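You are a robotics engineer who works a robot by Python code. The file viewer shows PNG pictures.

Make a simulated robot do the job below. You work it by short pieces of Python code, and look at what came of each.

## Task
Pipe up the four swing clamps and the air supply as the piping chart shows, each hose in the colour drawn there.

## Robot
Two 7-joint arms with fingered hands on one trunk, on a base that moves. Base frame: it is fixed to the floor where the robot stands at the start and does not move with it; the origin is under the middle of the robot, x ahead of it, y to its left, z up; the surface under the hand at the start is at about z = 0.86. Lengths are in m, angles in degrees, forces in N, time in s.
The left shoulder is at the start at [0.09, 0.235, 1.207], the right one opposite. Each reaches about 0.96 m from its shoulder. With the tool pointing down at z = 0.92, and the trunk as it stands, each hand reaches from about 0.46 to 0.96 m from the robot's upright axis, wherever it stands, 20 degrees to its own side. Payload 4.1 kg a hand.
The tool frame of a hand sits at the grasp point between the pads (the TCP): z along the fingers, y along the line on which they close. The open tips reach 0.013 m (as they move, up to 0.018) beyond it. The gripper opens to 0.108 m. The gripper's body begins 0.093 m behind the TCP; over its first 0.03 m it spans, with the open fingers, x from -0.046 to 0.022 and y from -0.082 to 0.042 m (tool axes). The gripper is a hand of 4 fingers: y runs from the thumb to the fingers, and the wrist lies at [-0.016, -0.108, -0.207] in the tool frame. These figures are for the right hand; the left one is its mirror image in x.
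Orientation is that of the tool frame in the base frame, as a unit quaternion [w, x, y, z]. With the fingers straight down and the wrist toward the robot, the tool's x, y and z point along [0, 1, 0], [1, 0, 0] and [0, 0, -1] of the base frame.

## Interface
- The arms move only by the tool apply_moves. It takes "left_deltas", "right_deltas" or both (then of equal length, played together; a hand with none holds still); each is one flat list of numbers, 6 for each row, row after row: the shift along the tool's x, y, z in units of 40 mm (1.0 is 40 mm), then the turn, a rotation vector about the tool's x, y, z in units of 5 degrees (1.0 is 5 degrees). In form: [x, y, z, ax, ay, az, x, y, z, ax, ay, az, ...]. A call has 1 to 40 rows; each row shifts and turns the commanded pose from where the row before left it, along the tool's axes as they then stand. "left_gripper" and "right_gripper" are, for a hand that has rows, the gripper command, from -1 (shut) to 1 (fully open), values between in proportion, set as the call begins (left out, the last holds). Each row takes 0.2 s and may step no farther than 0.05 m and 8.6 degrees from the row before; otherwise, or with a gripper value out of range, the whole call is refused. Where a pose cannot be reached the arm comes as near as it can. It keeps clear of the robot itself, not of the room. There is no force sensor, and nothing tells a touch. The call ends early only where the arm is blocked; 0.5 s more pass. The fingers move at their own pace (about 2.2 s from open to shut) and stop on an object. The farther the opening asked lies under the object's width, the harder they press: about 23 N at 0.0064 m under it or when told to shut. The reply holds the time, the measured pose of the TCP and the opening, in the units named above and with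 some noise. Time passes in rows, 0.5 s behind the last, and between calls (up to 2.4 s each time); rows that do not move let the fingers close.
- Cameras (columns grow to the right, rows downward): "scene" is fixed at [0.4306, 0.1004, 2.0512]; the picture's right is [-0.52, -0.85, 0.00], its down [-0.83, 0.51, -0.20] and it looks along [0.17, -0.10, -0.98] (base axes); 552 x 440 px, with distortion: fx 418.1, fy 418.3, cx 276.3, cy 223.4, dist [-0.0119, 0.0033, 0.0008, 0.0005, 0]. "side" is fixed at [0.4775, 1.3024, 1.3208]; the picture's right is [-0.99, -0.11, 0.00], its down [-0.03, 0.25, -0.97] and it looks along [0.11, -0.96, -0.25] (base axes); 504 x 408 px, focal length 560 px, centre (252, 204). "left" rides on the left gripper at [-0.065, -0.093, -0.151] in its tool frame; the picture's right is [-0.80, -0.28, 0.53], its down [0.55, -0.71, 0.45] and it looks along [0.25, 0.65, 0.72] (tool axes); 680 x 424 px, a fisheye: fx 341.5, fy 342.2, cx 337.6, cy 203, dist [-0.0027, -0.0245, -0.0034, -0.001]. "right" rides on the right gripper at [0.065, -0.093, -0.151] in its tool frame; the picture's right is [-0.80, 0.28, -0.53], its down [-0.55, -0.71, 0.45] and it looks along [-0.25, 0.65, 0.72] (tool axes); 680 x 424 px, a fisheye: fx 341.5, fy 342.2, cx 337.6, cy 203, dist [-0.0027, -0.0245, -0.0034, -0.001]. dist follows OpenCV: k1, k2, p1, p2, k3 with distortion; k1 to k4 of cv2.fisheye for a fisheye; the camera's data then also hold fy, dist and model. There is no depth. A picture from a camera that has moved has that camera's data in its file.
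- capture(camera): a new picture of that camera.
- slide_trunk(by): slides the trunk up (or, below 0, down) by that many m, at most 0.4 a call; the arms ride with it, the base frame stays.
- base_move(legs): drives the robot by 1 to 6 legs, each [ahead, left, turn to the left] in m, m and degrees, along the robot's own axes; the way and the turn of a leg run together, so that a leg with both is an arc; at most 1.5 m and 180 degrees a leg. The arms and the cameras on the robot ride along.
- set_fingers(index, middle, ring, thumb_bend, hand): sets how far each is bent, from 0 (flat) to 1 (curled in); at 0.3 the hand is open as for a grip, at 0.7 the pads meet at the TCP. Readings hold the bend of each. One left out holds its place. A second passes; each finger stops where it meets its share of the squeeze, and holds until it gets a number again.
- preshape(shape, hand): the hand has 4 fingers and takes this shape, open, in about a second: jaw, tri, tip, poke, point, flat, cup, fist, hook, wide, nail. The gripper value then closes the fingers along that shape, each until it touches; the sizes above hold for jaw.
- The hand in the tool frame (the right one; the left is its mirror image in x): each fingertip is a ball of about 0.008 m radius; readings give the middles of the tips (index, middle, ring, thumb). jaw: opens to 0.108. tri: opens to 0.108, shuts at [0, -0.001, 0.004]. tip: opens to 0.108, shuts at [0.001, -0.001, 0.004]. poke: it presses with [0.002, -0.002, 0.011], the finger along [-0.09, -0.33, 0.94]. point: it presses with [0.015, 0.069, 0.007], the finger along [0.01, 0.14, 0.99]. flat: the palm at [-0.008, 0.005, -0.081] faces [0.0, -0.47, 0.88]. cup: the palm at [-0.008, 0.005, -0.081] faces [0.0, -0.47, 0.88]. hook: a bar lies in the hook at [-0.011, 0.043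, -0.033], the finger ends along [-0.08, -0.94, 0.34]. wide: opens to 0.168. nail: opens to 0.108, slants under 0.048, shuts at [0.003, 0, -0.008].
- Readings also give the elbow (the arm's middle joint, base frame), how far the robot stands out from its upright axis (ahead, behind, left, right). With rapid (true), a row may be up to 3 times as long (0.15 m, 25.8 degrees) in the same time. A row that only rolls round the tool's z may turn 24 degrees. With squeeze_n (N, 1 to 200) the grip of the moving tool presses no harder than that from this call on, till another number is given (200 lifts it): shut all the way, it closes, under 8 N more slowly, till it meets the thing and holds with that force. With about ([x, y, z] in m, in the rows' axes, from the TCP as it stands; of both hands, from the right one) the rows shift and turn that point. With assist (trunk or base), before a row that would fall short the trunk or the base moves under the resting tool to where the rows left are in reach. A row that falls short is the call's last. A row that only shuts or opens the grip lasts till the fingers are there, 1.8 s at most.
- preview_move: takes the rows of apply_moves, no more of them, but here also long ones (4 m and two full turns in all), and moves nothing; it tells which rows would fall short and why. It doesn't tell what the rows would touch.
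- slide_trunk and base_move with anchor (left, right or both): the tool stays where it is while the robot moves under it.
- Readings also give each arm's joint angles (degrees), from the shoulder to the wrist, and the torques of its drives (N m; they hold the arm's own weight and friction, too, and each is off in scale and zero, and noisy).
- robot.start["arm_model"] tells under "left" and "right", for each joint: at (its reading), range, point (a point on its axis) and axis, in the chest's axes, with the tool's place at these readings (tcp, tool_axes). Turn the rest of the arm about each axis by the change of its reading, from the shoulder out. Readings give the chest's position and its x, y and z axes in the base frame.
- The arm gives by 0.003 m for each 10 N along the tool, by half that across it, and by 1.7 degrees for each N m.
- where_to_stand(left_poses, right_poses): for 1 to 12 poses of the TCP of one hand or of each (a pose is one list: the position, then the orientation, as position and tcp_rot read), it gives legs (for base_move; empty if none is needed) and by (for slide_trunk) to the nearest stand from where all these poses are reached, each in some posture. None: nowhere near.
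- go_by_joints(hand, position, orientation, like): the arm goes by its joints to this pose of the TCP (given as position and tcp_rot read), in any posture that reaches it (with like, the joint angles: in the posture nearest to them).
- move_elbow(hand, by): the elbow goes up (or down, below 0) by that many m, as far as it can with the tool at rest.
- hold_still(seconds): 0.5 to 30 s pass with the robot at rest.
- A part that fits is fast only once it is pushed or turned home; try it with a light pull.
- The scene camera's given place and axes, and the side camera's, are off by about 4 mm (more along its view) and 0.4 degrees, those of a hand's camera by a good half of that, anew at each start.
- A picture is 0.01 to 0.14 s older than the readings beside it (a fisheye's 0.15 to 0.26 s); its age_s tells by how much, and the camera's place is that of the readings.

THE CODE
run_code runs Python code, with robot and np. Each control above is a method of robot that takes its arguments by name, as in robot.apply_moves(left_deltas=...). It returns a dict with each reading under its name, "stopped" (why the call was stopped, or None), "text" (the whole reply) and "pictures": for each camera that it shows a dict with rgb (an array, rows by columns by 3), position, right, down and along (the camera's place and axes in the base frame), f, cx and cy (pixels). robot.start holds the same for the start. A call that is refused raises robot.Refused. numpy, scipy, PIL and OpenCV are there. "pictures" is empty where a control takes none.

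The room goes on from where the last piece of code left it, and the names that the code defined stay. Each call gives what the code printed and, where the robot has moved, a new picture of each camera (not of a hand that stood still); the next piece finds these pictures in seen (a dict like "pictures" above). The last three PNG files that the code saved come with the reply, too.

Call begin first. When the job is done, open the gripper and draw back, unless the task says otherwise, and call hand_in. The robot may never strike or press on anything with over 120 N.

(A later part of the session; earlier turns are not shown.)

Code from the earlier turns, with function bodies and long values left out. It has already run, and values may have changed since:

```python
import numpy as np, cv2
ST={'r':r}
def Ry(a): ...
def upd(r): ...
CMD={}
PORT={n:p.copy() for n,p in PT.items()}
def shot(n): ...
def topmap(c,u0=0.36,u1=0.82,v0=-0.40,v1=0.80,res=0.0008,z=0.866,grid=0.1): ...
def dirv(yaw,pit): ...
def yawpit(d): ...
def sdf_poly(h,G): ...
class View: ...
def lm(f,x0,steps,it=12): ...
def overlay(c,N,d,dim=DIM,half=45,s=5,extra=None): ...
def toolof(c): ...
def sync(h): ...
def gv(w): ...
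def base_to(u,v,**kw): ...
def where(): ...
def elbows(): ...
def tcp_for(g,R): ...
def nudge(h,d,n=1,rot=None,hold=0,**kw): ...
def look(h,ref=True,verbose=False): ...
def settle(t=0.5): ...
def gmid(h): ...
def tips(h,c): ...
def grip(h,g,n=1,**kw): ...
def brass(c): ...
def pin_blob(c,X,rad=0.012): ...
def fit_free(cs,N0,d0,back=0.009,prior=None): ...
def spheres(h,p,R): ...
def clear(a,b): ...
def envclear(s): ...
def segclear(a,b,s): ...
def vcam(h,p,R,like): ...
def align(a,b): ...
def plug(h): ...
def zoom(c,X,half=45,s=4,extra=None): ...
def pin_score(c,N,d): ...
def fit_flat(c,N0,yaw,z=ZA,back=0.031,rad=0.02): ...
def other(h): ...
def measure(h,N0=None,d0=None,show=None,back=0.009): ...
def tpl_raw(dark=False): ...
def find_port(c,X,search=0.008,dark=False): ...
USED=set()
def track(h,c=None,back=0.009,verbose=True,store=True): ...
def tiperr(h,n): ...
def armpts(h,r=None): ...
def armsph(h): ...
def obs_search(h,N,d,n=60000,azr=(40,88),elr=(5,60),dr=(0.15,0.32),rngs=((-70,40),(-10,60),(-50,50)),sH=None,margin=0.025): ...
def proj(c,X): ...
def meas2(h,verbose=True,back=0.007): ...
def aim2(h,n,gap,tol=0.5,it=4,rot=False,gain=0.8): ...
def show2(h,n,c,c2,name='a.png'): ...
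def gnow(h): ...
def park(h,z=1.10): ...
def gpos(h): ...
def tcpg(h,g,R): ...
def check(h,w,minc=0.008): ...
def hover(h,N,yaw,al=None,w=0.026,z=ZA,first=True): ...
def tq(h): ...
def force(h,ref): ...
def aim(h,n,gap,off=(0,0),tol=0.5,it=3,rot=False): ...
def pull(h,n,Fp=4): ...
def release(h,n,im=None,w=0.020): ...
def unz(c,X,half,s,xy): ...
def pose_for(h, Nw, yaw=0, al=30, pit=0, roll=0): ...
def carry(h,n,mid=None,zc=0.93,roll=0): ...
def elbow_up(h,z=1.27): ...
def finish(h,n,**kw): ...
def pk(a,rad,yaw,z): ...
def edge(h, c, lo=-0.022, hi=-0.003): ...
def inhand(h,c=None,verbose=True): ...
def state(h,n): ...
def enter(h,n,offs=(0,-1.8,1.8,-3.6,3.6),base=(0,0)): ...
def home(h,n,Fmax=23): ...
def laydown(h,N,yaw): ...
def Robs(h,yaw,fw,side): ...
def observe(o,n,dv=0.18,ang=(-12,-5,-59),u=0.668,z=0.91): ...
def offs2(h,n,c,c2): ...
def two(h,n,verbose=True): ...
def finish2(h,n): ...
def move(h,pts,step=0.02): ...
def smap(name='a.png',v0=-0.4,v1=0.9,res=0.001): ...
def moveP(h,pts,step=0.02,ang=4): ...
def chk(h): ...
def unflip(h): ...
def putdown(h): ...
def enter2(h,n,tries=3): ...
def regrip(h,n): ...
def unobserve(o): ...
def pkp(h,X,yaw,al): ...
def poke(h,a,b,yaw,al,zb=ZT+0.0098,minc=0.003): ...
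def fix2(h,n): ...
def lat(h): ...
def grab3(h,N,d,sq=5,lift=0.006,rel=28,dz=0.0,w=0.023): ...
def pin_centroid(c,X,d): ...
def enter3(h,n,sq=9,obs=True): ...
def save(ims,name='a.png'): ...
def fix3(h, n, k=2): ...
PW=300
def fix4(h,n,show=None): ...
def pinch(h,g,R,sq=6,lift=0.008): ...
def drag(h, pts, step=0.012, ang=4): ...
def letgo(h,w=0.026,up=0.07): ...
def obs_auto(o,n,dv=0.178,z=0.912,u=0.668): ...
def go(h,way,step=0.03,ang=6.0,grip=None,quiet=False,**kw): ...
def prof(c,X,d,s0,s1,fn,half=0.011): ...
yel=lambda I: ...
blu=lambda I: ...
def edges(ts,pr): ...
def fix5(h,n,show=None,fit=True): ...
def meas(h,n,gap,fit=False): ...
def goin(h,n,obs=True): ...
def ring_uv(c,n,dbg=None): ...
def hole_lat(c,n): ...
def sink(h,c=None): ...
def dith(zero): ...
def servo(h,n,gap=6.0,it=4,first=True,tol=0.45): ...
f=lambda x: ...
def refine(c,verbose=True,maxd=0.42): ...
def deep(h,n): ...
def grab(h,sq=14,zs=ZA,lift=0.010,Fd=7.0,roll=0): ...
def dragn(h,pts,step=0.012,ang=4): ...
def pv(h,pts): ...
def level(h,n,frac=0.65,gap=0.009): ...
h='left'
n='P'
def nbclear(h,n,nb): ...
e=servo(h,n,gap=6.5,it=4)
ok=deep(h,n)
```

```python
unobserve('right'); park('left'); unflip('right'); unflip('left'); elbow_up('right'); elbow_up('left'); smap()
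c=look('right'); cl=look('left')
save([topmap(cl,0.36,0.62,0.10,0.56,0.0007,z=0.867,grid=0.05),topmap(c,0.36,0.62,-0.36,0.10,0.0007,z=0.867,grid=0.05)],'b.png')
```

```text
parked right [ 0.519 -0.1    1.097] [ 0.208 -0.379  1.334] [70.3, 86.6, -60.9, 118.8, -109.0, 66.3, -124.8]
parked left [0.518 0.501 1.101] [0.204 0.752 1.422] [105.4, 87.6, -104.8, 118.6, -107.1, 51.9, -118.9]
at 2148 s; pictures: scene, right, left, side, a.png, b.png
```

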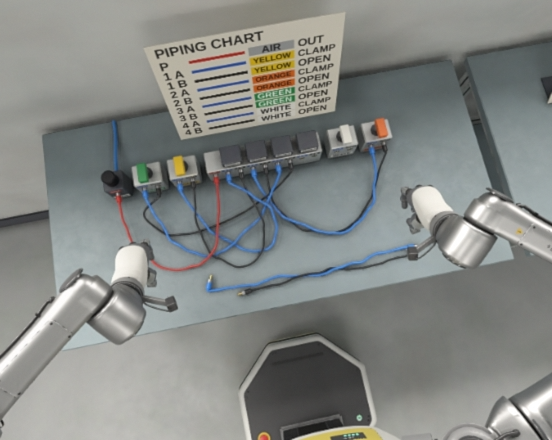

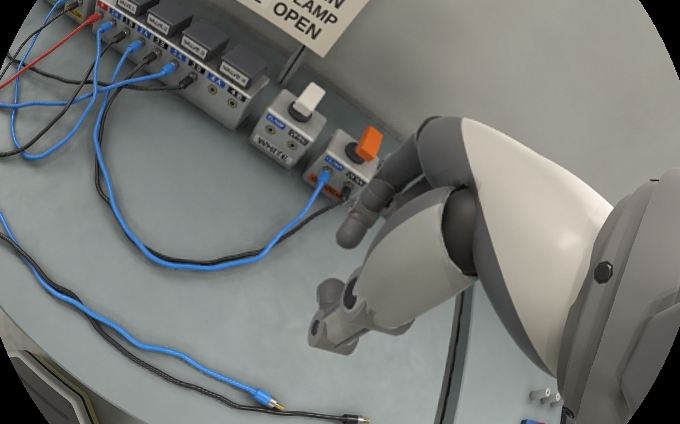

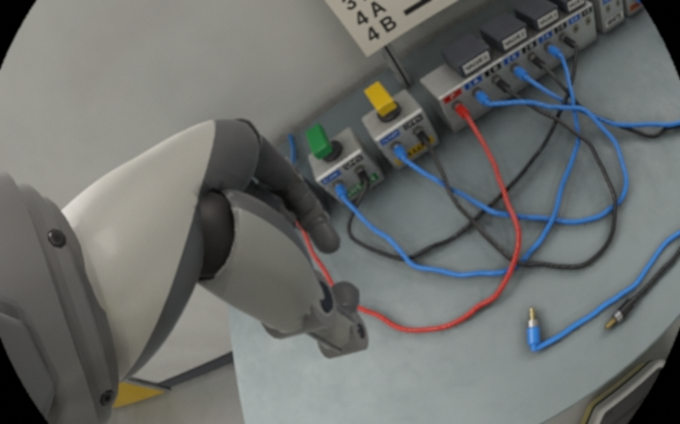

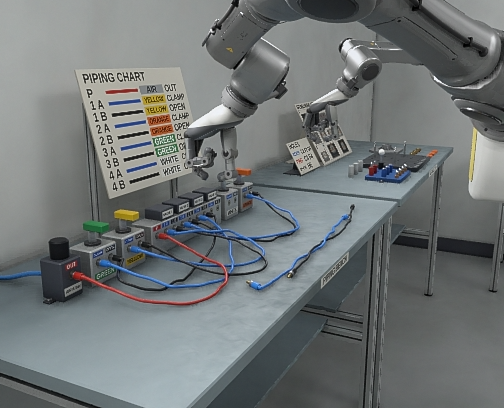

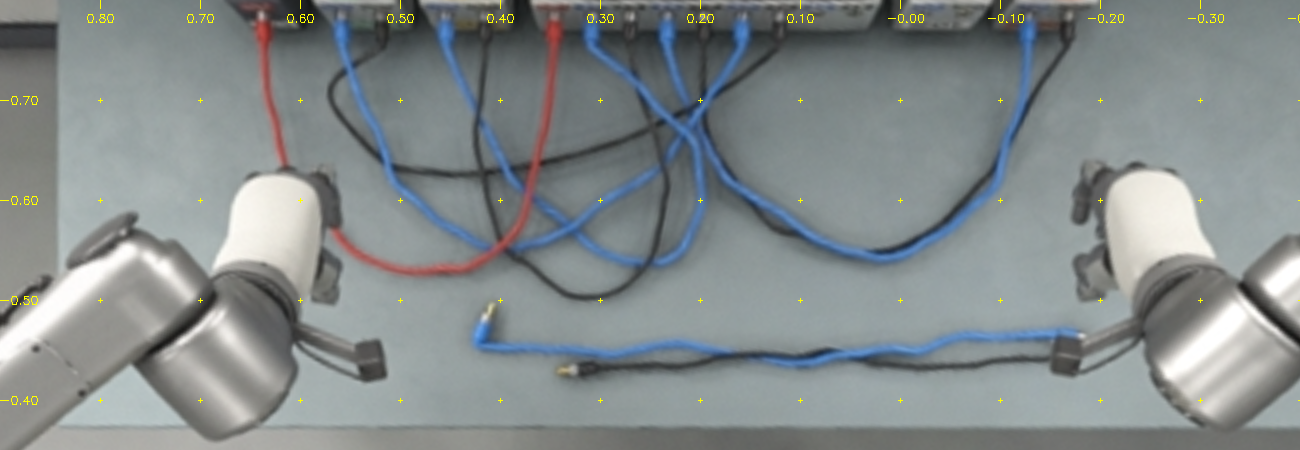

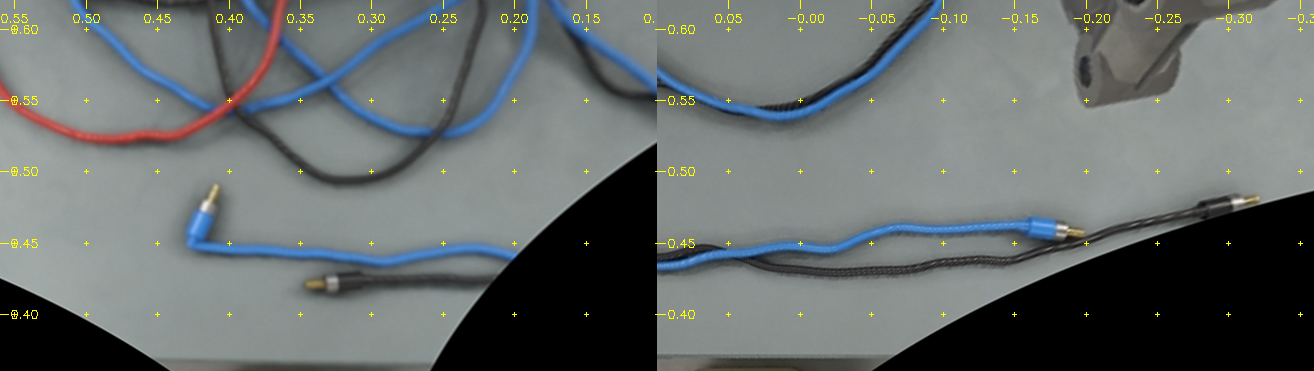

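```python
h='left'; upd(robot.preshape(shape='poke',hand=h)); look(h,False)
poke(h,[0.479,0.392],[0.473,0.455],-90,10)
look(h,False); go(h,[pkp(h,[0.47,0.55,1.0],-90,10)],step=0.035,quiet=True); settle(); cl=look(h)
save([topmap(cl,0.36,0.60,0.15,0.55,0.0005,z=0.866,grid=0.05)],'b.png')
```

```text
[0.4753 0.3918 0.8706]
at 2162 s; pictures: scene, left, side, b.png
```

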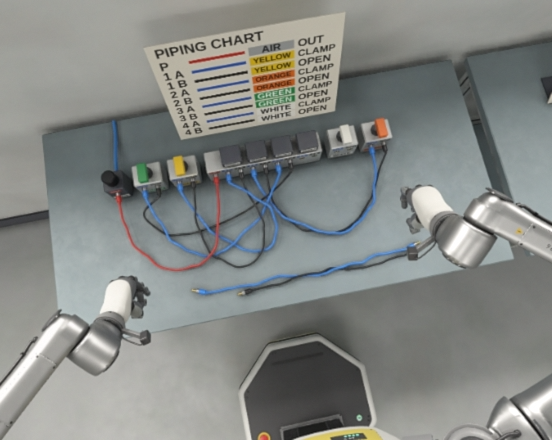

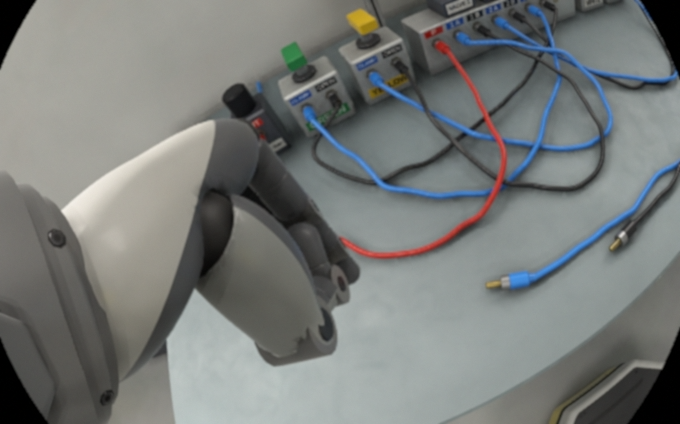

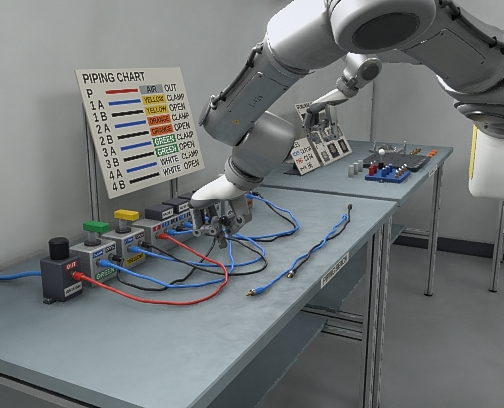

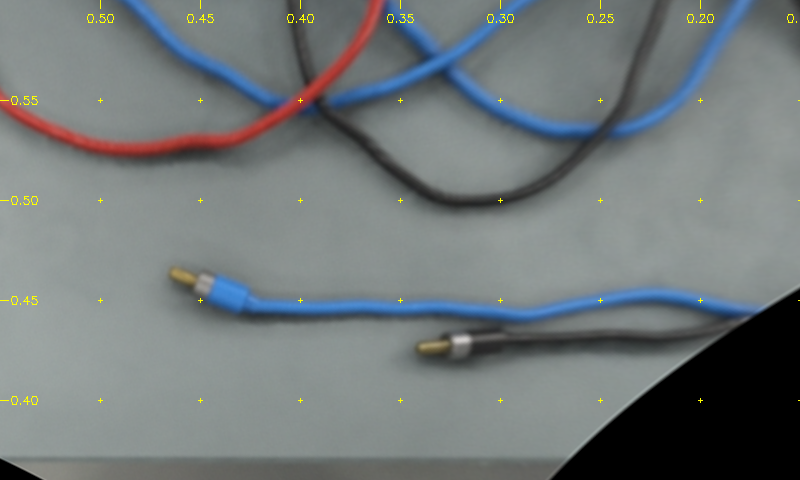

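```python
park('left'); upd(robot.preshape(shape='nail',hand='left')); look('left',False); p,R=CMD['left']; go('left',[(p+[-0.02,0.14,0.02],R)],step=0.04,quiet=True,grip=gv(0.022))
base_to(-0.11,0.26)
h='right'; hover(h,[0.457,0.449],68,al=30,w=0.021)
```

```text
parked left [0.523 0.501 1.1  ] [0.209 0.749 1.434] [108.7, 86.4, -109.6, 117.8, -107.0, 50.1, -118.3]
base [-0.106  0.258  0.7  ]
far fit [0.4596 0.453  0.8672] 68.7 0.62
near fit [0.4608 0.4535 0.8672] 69.6 0.72 elbow [0.349 0.053 1.157] [73.2, 12.5, -83.6, 91.8, -155.3, 78.1, -44.5]
at 2176 s; pictures: scene, right, left, side, a.png
```

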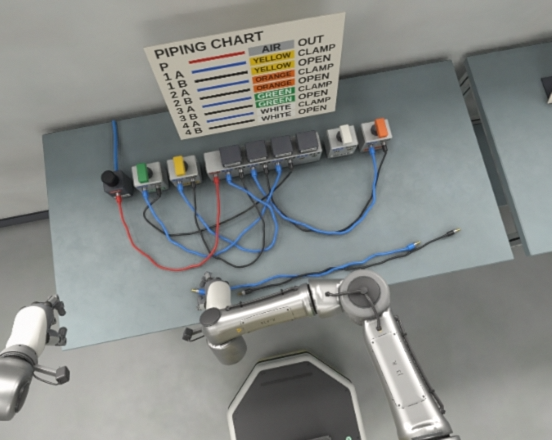

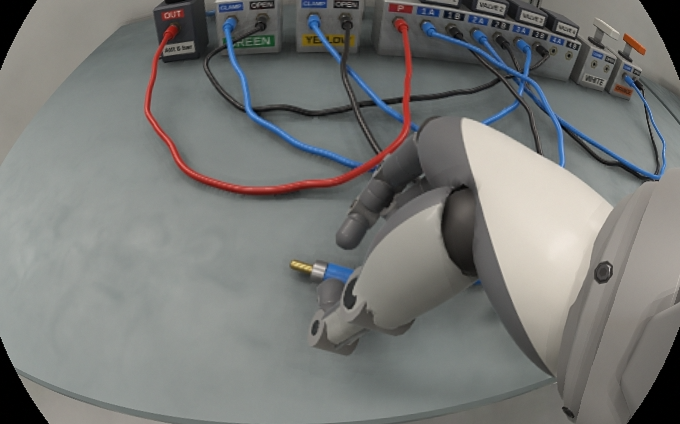

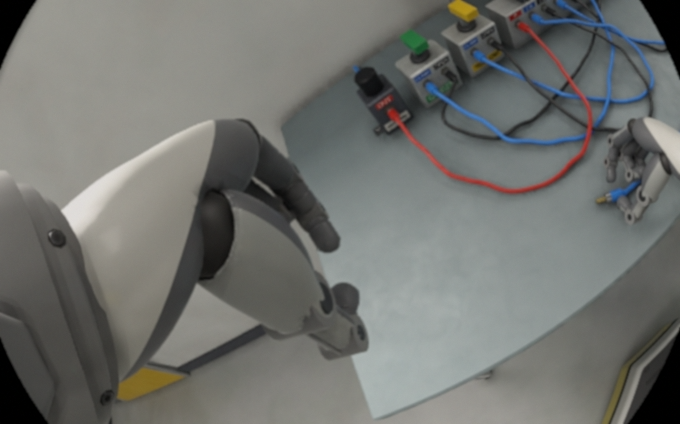

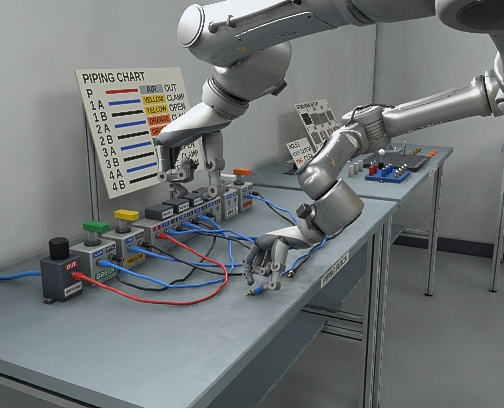

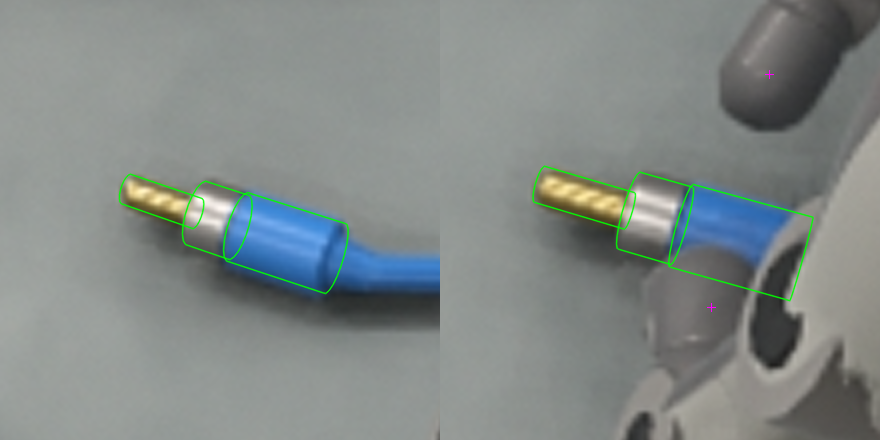

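```python
q=grab(h,sq=14); s,_=sink(h); n='4A'
if q>0.45 and s>-6:
    move(h,[[0.48,0.46,0.91,68],[0.55,0.445,0.96,58],[0.62,0.37,1.0,42]]); sink(h); smap()
```

```text
down [ 0.8 -0.7  2.2] F [  1.9   0.4 -11.5]
shut w 0.013 [ 0.7 -0.6  1.1]
inhand ahead,y,up mm [18.5 -0.7 -0.1] yaw,pit [-2.4 -0.2] iou 0.75 w 0.0117 edge [-7.6  1.3]
  sink -1.7 mm, w 0.0117, tips [[3.6, 12.1, -7.8], [0.5, -14.0, -9.3]] iou 0.74
  sink -1.7 mm, w 0.0117, tips [[3.6, 12.1, -7.8], [0.5, -14.0, -9.3]] iou 0.72
at [0.622 0.37  1.001] w 0.0121 [0.367 0.046 1.239] [83.9, 17.1, -75.6, 74.7, -141.6, 86.7, -42.6]
  sink -4.5 mm, w 0.0121, tips [[3.6, 12.1, -7.8], [0.3, -13.8, -9.6]] iou 0.83
at 2188 s; pictures: scene, right, side, b.png, a.png
```

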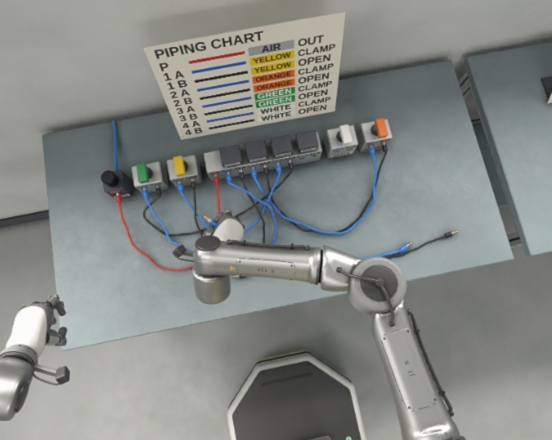

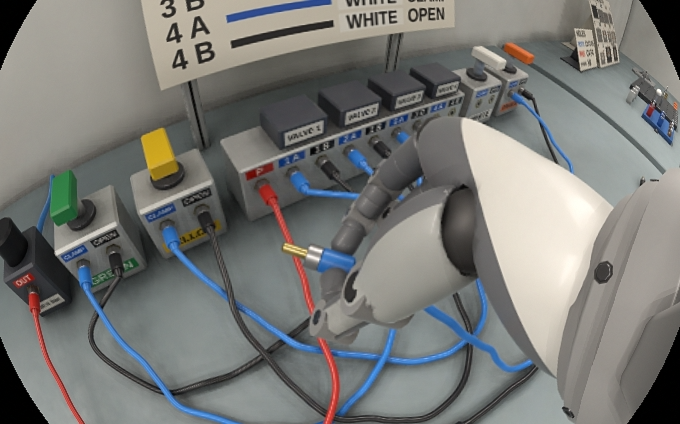

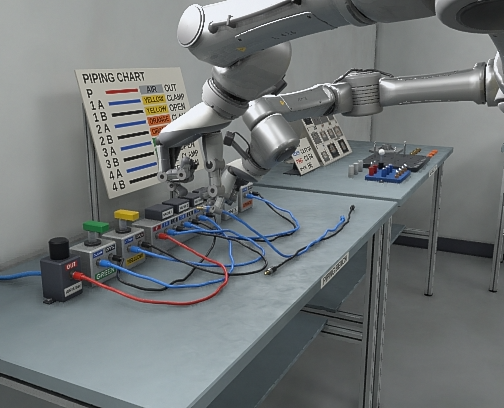

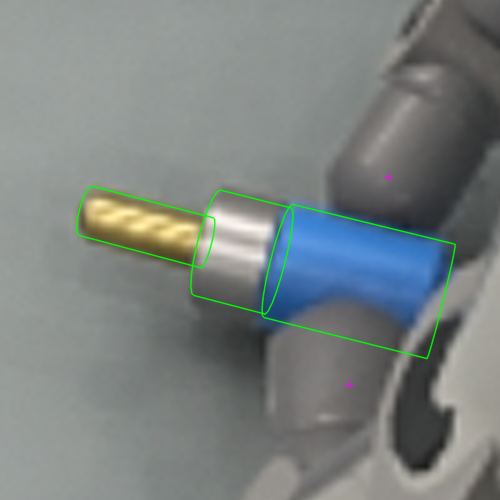

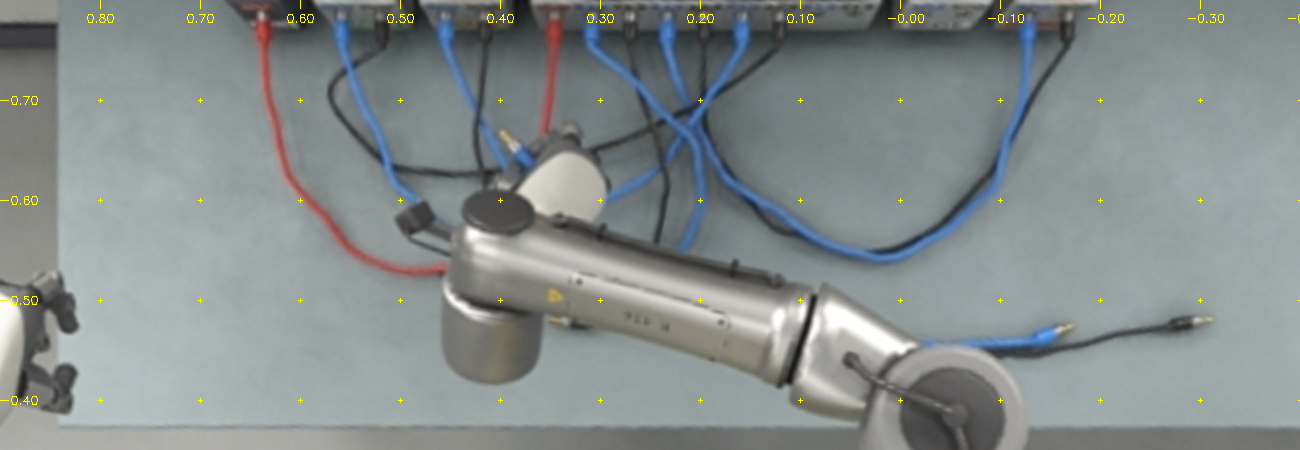

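```python
move(h,[[0.62,0.35,1.0,36]]); base_to(-0.04,0.225); elbow_up(h,1.28)
carry(h,n,mid=[[0.695,0.22,0.99,20],[0.70,0.12,0.955,5]],zc=0.93,roll=25); sink(h); print(nbclear(h,n,'3B'))
```

```text
at [0.62  0.351 1.001] w 0.0109 [0.366 0.047 1.242] [84.0, 16.7, -75.6, 74.3, -141.1, 91.7, -38.4]
base [-0.044  0.225  0.3  ]
elbow [0.431 0.026 1.271] [89.8, 16.9, -84.4, 73.1, -133.1, 86.8, -33.7]
right ['4A', '4B', 'WC', 'WO'] shift mm [-0.3 -0.9 -1.1] deg [ 0.    0.02 -0.01] res 0.16
inhand ahead,y,up mm [18.9 -1.7 -0.2] yaw,pit [6.2 0.5] iou 0.79 w 0.009 edge [-8.8  1.4]
tip [-11.6  -2.   -2.4] [ 0.406 -0.125  1.206] [73.2, 35.5, -76.7, 67.0, -123.9, 75.8, -19.8]
  sink -2.6 mm, w 0.0090, tips [[2.7, 11.1, -6.9], [1.1, -13.1, -9.2]] iou 0.73
0.0029
at 2198 s; pictures: scene, right, left, side, c.png
```

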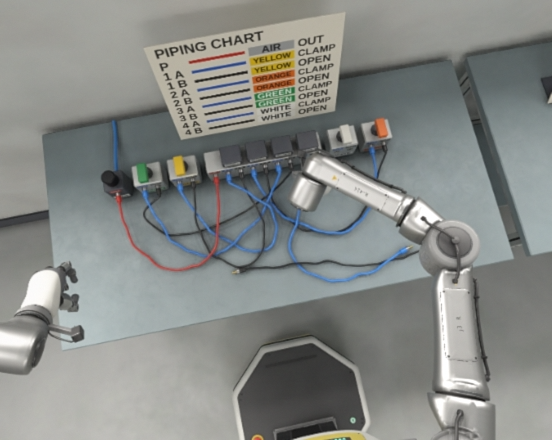

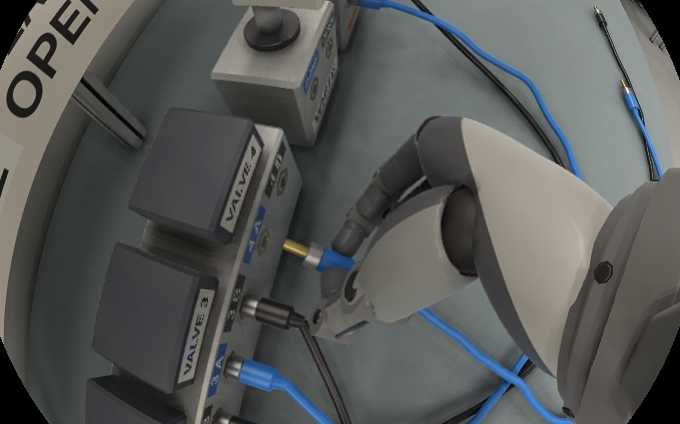

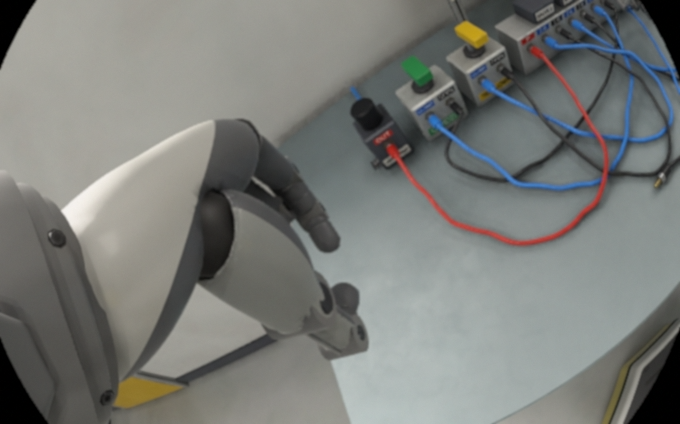

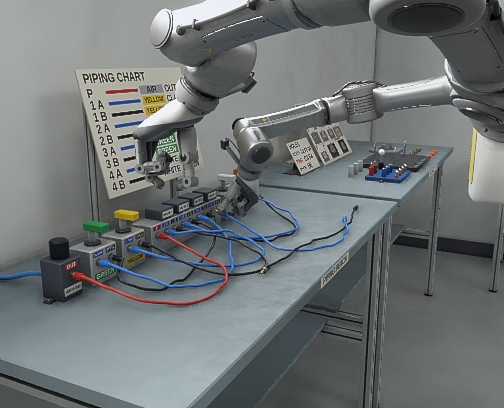

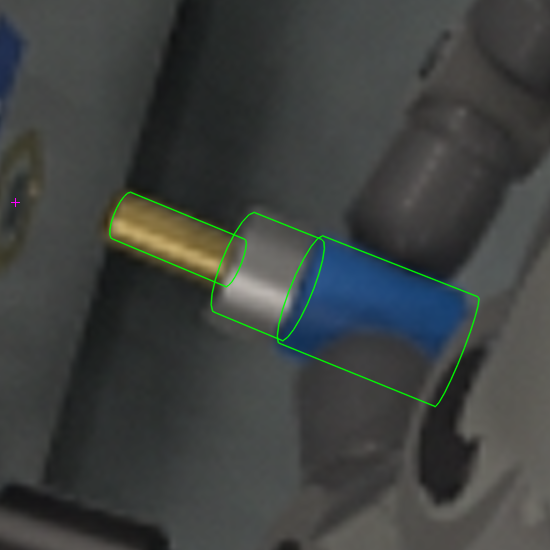

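```python
elbow_up(h,1.25)
aim(h,n,0.010,rot=True,it=1); obs_auto(other(h),n,z=0.935,u=0.66,dv=0.17); fix2(h,n); e=servo(h,n,gap=6.5,it=4); print(e,np.round(yawpit(plug(h)[1]),1))
```

```text
elbow [ 0.418 -0.115  1.245] [79.8, 35.6, -89.6, 66.2, -115.0, 69.2, -16.2]
  aim 1 [-10.3  -1.1  -0.5] [-0.2  0.1]
observer (-12, -5, -59) 0.13 [0.311 0.631 1.058] [44.3, 35.5, -48.1, 65.7, -68.2, 35.8, -171.5]
inhand ahead,y,up mm [18.4 -2.1 -0.3] yaw,pit [7.  0.5] iou 0.74 w 0.0096 edge [-8.6  1.3]
 fix2 along ray mm -3.7 two [-1.5  3.2] q 0.74 0.38
 fix2 along ray mm -0.2 two [-1.5  3.2] q 0.74 0.36
 fix5 tip [-11.2  -1.4   4.5] dir [-1.4  7.9] prof [ 0.1 -0.1] 6.4/0.53 7.3/0.39 w 0.0096
   hole [(-0.04, 0.47), (-0.12, 0.45)] e [-4.7 -1.4  4.6] lat [1.79 4.66]
  sink -4.9 mm, w 0.0096, tips [[3.0, 11.0, -7.5], [0.6, -13.4, -9.3]] iou 0.81
 fix5 tip [-6.5 -0.3 -0.7] dir [-1.3  7.8] prof [-0.  -0.1] 6.2/0.54 7.7/0.42 w 0.0096
   hole [(0.14, 0.46), (-0.3, 0.45)] e [ 0.  -0.1 -0.3] lat [ 0.07 -0.21]
  sink -4.9 mm, w 0.0096, tips [[3.0, 11.0, -7.5], [0.6, -13.4, -9.3]] iou 0.77
0.3007539042958485 [-1.3  7.8]
at 2208 s; pictures: scene, right, left, side, e.png
```

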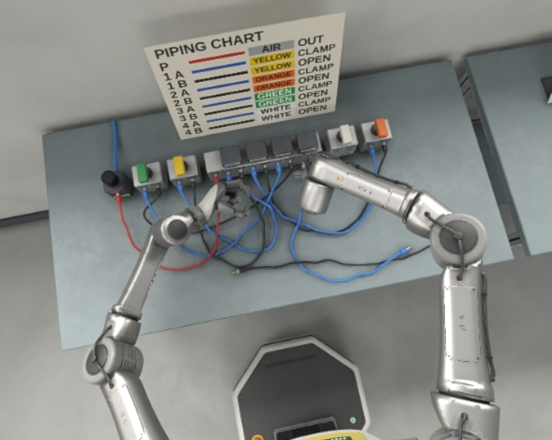

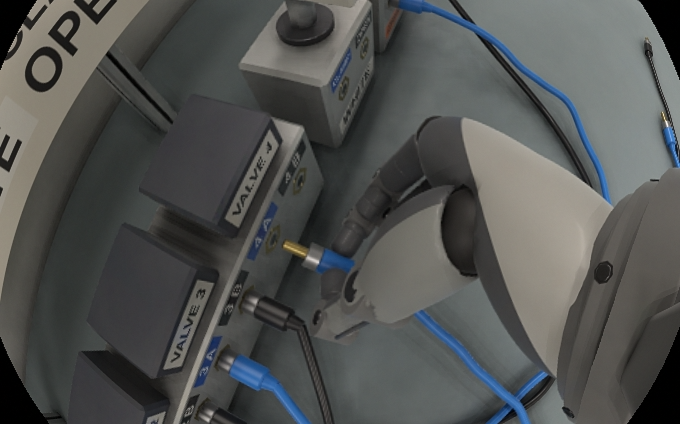

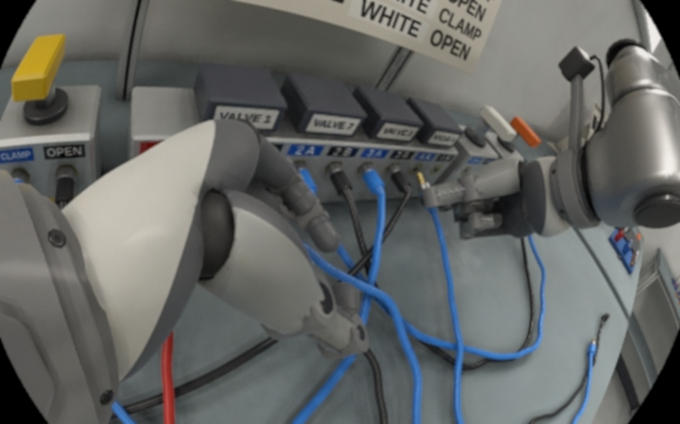

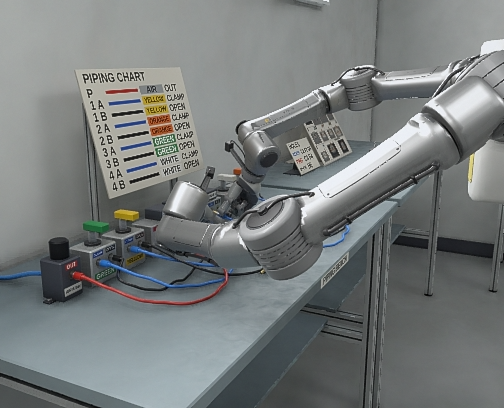

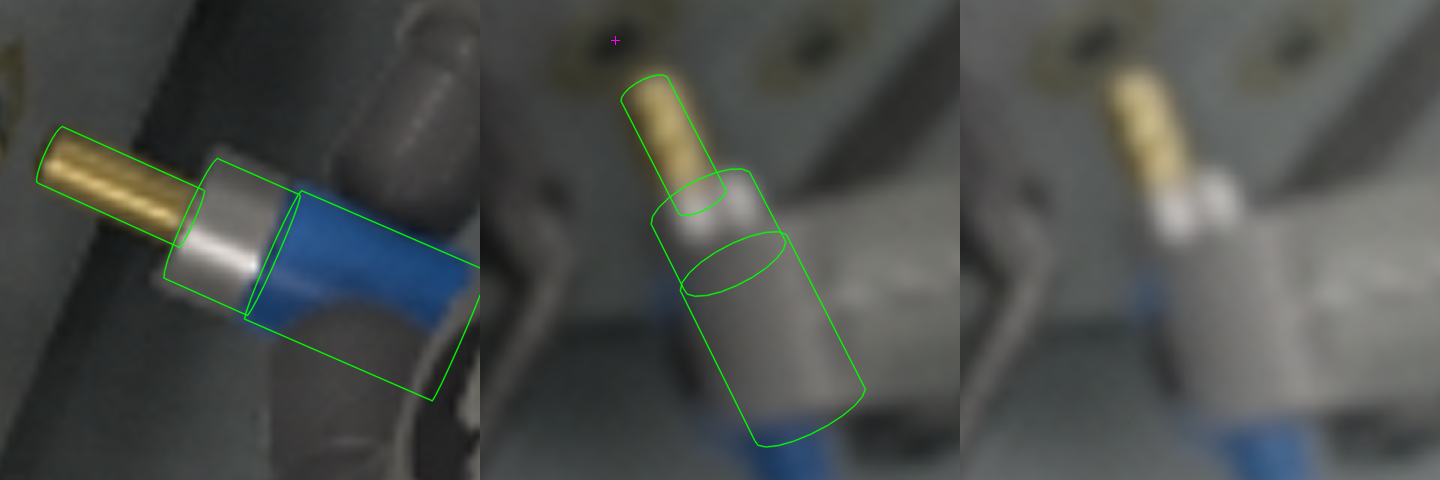

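```python
level(h,n,1.0); e=servo(h,n,gap=6.5,it=4); print(e,nbclear(h,n,'3B'))
if e<0.9:
    ok=goin(h,n); print(ok)
```

```text
level [-8.8 -0.4 -0.2] [0.2 0.3]
 fix5 tip [-8.6 -0.9  0.7] dir [-1.1  2.9] prof [ 0.1 -0. ] 6.3/0.55 7.6/0.38 w 0.0094
   hole [(-0.57, 0.19), (-0.43, 0.48)] e [-2.1 -0.8  1.2] lat [0.94 1.45]
  sink -5.9 mm, w 0.0094, tips [[3.0, 11.0, -7.5], [0.9, -12.7, -9.5]] iou 0.76
 fix5 tip [-7.6 -0.3  0.5] dir [-1.1  2.9] prof [-0.   0.1] 6.3/0.54 7.9/0.41 w 0.0094
   hole [(0.43, 0.15), (-0.18, 0.46)] e [-1.1 -0.3  0.7] lat [0.32 0.76]
  sink -6.0 mm, w 0.0094, tips [[3.0, 11.0, -7.5], [0.9, -12.7, -9.5]] iou 0.75
 fix5 tip [-6.3  0.2 -0.7] dir [-1.1  3. ] prof [-0.1 -0.5] 6.4/0.55 7.8/0.41 w 0.0095
   hole [(-0.15, 0.15), (-0.24, 0.48)] e [ 0.2  0.2 -0.4] lat [-0.25 -0.47]
  sink -4.9 mm, w 0.0095, tips [[3.0, 11.0, -7.5], [0.8, -13.5, -8.7]] iou 0.79
 fix5 tip [-7.1 -0.1 -0.1] dir [-1.2  2.9] prof [-0.  -0.1] 6.4/0.54 7.7/0.39 w 0.0095
   hole [(-0.28, 0.17), (-0.4, 0.51)] e [-0.6 -0.1  0.4] lat [0.09 0.4 ]
  sink -4.9 mm, w 0.0095, tips [[3.0, 11.0, -7.5], [0.8, -13.5, -8.7]] iou 0.77
0.43661046351136096 0.0037
  in [ 1.3 -0.2  0.5] F [-0.1 -0.1  0.7] slip 0.0 depth 1.3 w 0.0096
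  in [ 2.2 -0.5  0.1] F [ 1.1 -0.6  1.4] slip 0.2 depth 2.0 w 0.0094
  in [ 3.1 -0.8 -1.1] F [4.3 0.5 0.4] slip 0.6 depth 2.5 w 0.0092
True
at 2220 s; pictures: scene, right, side, e.png, c.png
```

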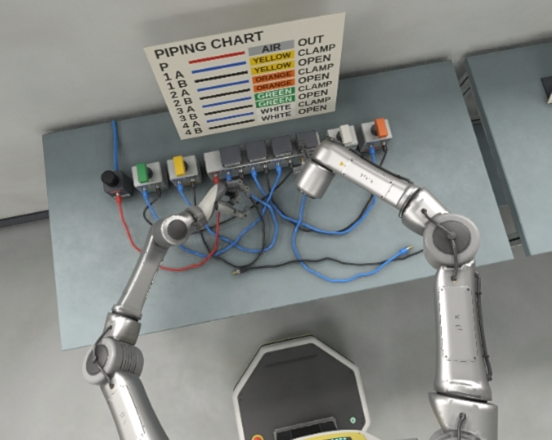

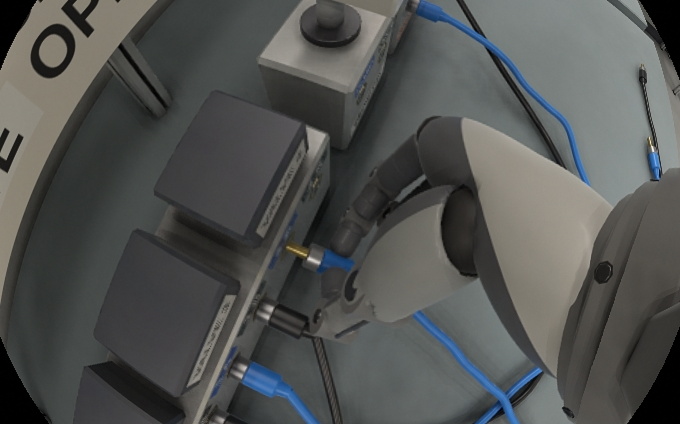

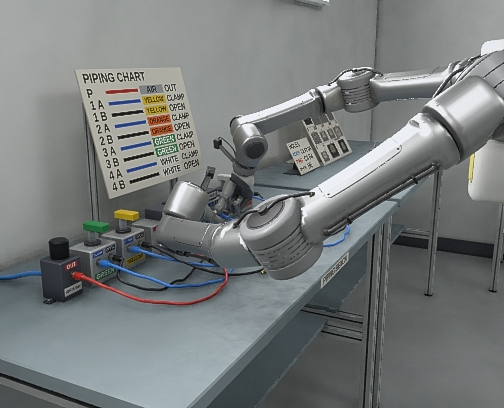

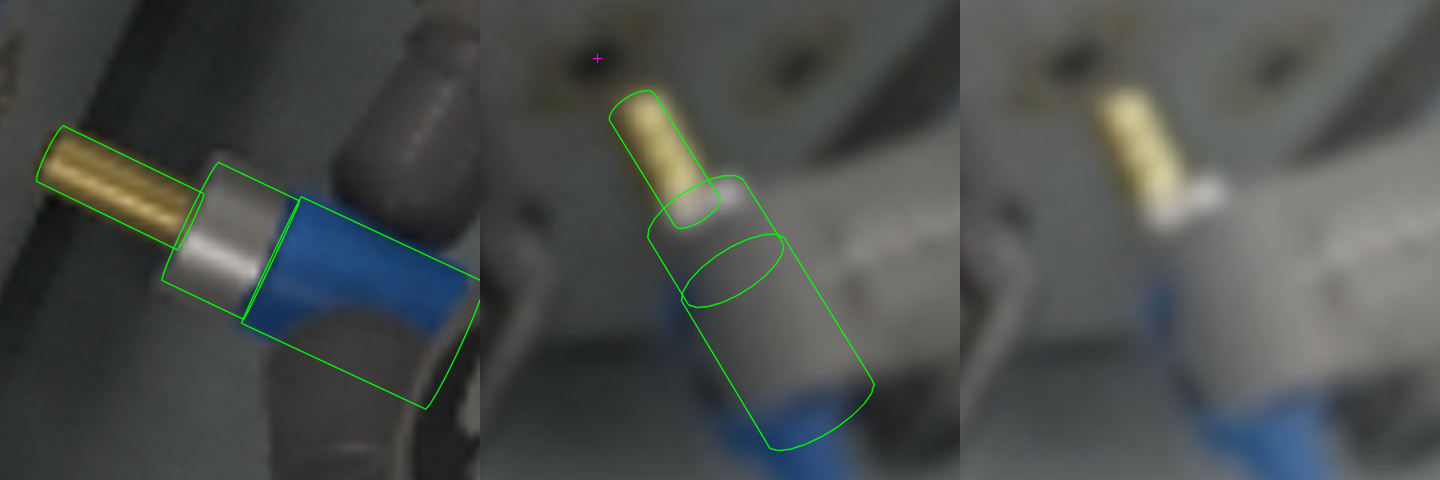

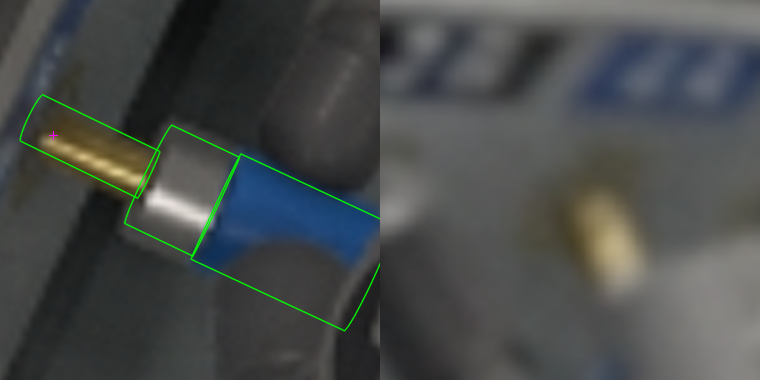

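```python
ok=deep(h,n); print(ok,USED)
```

```text
in [ 3.9 -0.1 -0.7] F [6.8 0.5 1.5] slip 1.0 depth 2.9 w 0.0092
  in [ 4.4 -1.  -0.3] F [6.8 0.3 1.5] slip 1.2 depth 3.2 w 0.0087
  in [ 5.5  0.  -0.2] F [9.1 0.2 1.2] slip 2.0 depth 3.5 w 0.0086
  in [ 6.9 -0.3 -1.3] F [11.   1.3  0.3] slip 3.2 depth 3.7 w 0.0086
shallow
False {'P', 'YO', '2A', 'OC', '3A', 'GC', 'GO', '1B', 'AIR', '2B', '1A', 'OO', '3B', 'YC'}
at 2227 s; pictures: scene, right, side, e.png
```

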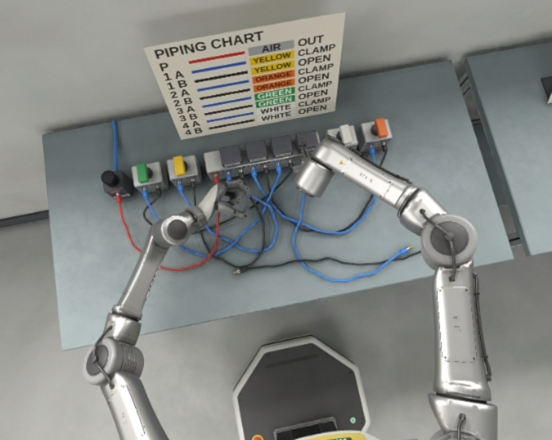

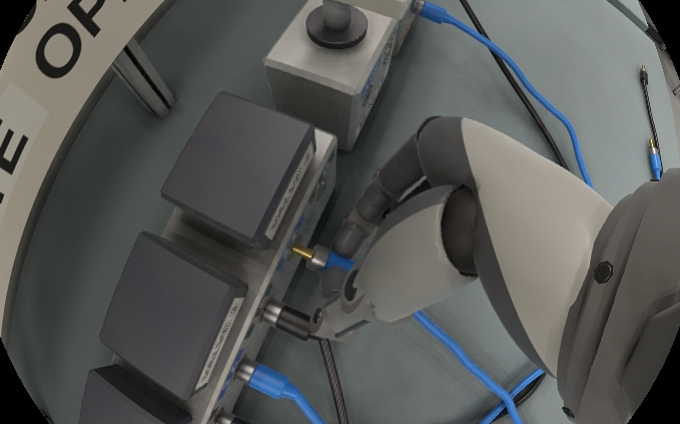

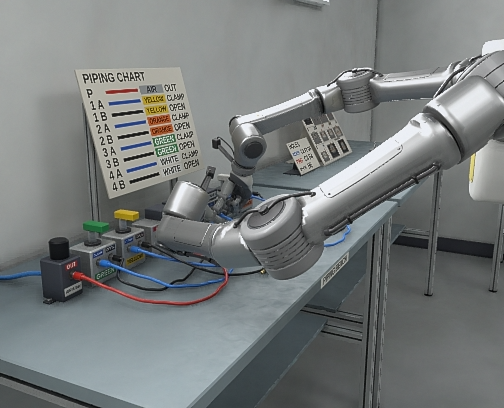

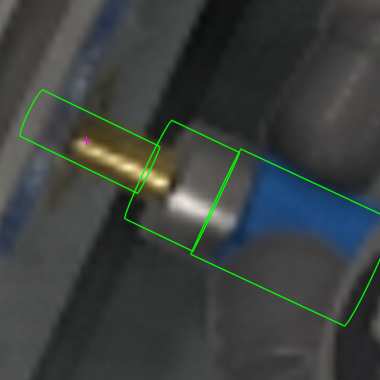

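```python
c2=look('left'); c=look(h); im=[zoom(c,PORT[n]+[-0.012,0,0],50,5),zoom(c2,PORT[n]+[-0.012,0,0],31,8,extra=[PORT[n]+[-x,0,0] for x in (0,0.01,0.02,0.04)])]
nudge(h,[-0.003,0,0]); settle(); c,F,e,sl,dep,g=state(h,n); print(e.round(1),F.round(1),sl,dep); c2=look('left')
im+=[zoom(c2,PORT[n]+[-0.012,0,0],31,8,extra=[PORT[n]+[-x,0,0] for x in (0,0.01,0.02,0.04)])]; save(im)
```

```text
[ 6.3 -0.9 -0.1] [ 4.6 -0.2  0.4] 2.5999999999999845 3.666001856893759
at 2228 s; pictures: scene, side, a.png
```

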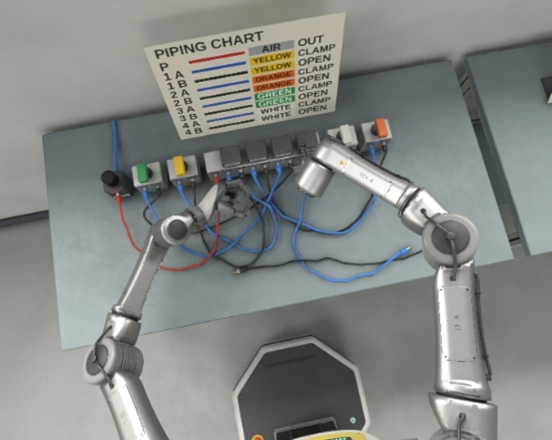

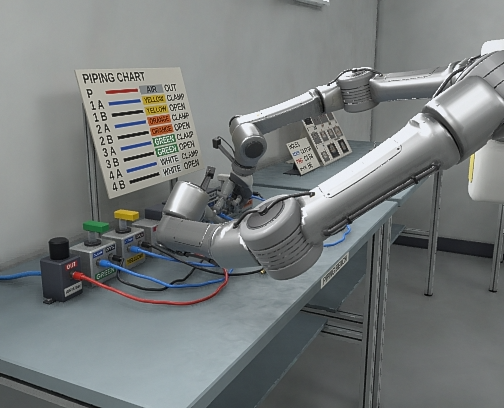

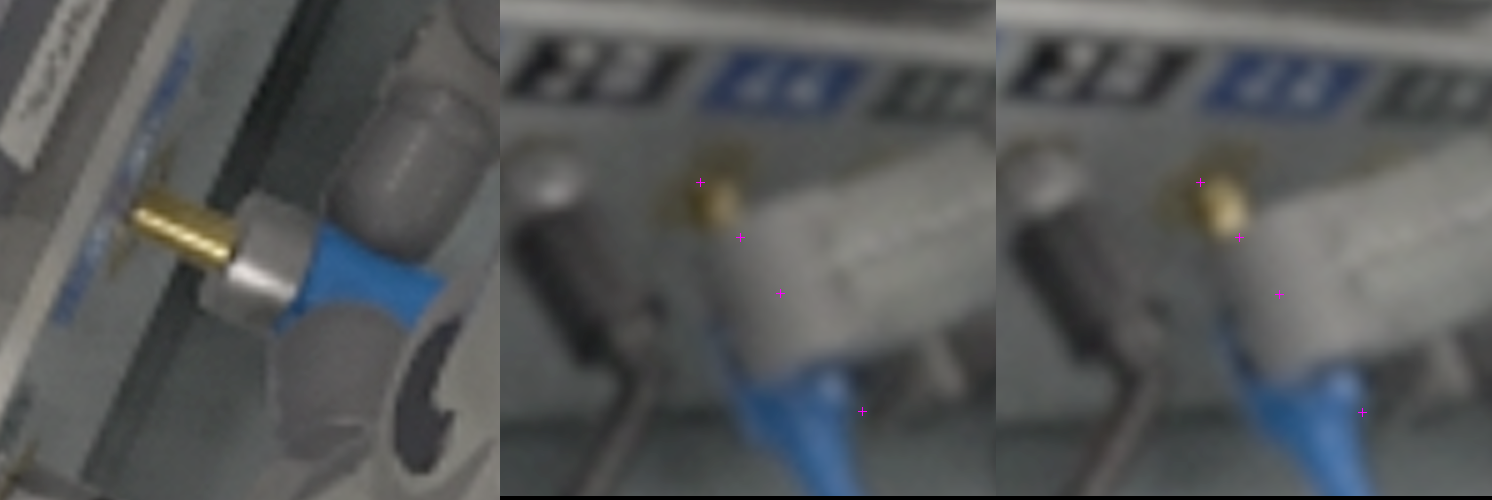

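```python
c=look(h); c2=look('left'); out=[]
for pit in (8,16,24):
    d0=dirv(0,pit); N0=PORT[n]+[0.002,0,0]-d0*0.014
    N_,d_,e=fit_free([c,c2],N0,d0,back=0.003,prior=lambda N,d:(d-d0)*PW*0.2); print(pit,((N_+d_*0.014-PORT[n])*1000).round(1),np.round(yawpit(d_),1),round(float(e),3))
    out.append(np.vstack([overlay(c,N0,d0,half=50,s=4),overlay(c2,N0,d0,half=40,s=5)]))
save(out); print(((gpos(h)-PORT[n])*1000).round(1),ST['r'][h+'_grip_width'],ST['r'][h+'_fingertips'])
```

```text
8 [-0.1 -0.7 -2.4] [  3.2 -24.3] 6.157
16 [-0.1 -0.7 -2.4] [  3.4 -24.4] 6.172
24 [-0.1 -0.7 -2.4] [  3.3 -24.3] 6.186
[-25.3  -3.6  -1.4] 0.0084 [[0.0028, 0.0099, -0.0078], [-0.0089, -0.0028, -0.0639], [-0.0273, -0.0042, -0.0713], [0.0021, -0.0134, -0.0095]]
at 2228 s; pictures: a.png
```

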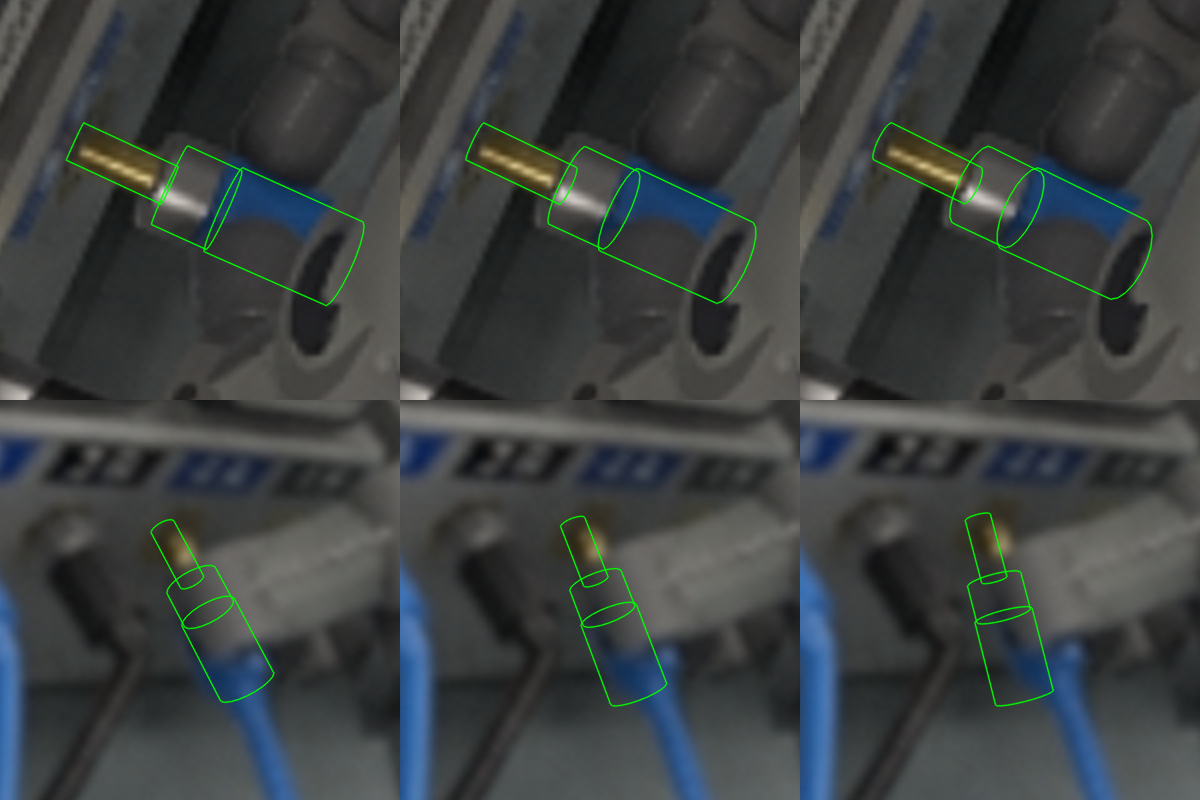

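```python
look(h); p,R=CMD[h]; T=PORT[n]+[0.002,0,0]
for a in (4,):
    Rr=Ry(a); p2=T+Rr@(p-T); R2=Rr@R; print((p2-p)*1000,envclear(spheres(h,p2+[0.011,0,0.002],R2))[2:].min(),envclear(spheres(h,p+[0.011,0,0],R))[2:].min())
go(h,[(p2+[0,0,0.0015],R2)],step=0.002,ang=1.5,quiet=True); settle()
c,F,e,sl,dep,g=state(h,n); print(e.round(1),F.round(1),sl,dep,ST['r'][h+'_grip_width'],((gpos(h)-PORT[n])*1000).round(1)); c2=look('left')
d0=dirv(0,0); N0=PORT[n]+[0.004,0,0]-d0*0.014
save([overlay(c,N0,d0,half=50,s=4),overlay(c2,N0,d0,half=40,s=5)])
```

```text
[-0.558   0.      1.8444] 0.004387954461367428 0.0043146374965398315
[6.4 0.3 0.3] [5.4 0.9 0.5] 2.3999999999999853 3.9847307235131026 0.0082 [-25.2  -2.5   1.1]
at 2230 s; pictures: scene, right, side, a.png
```

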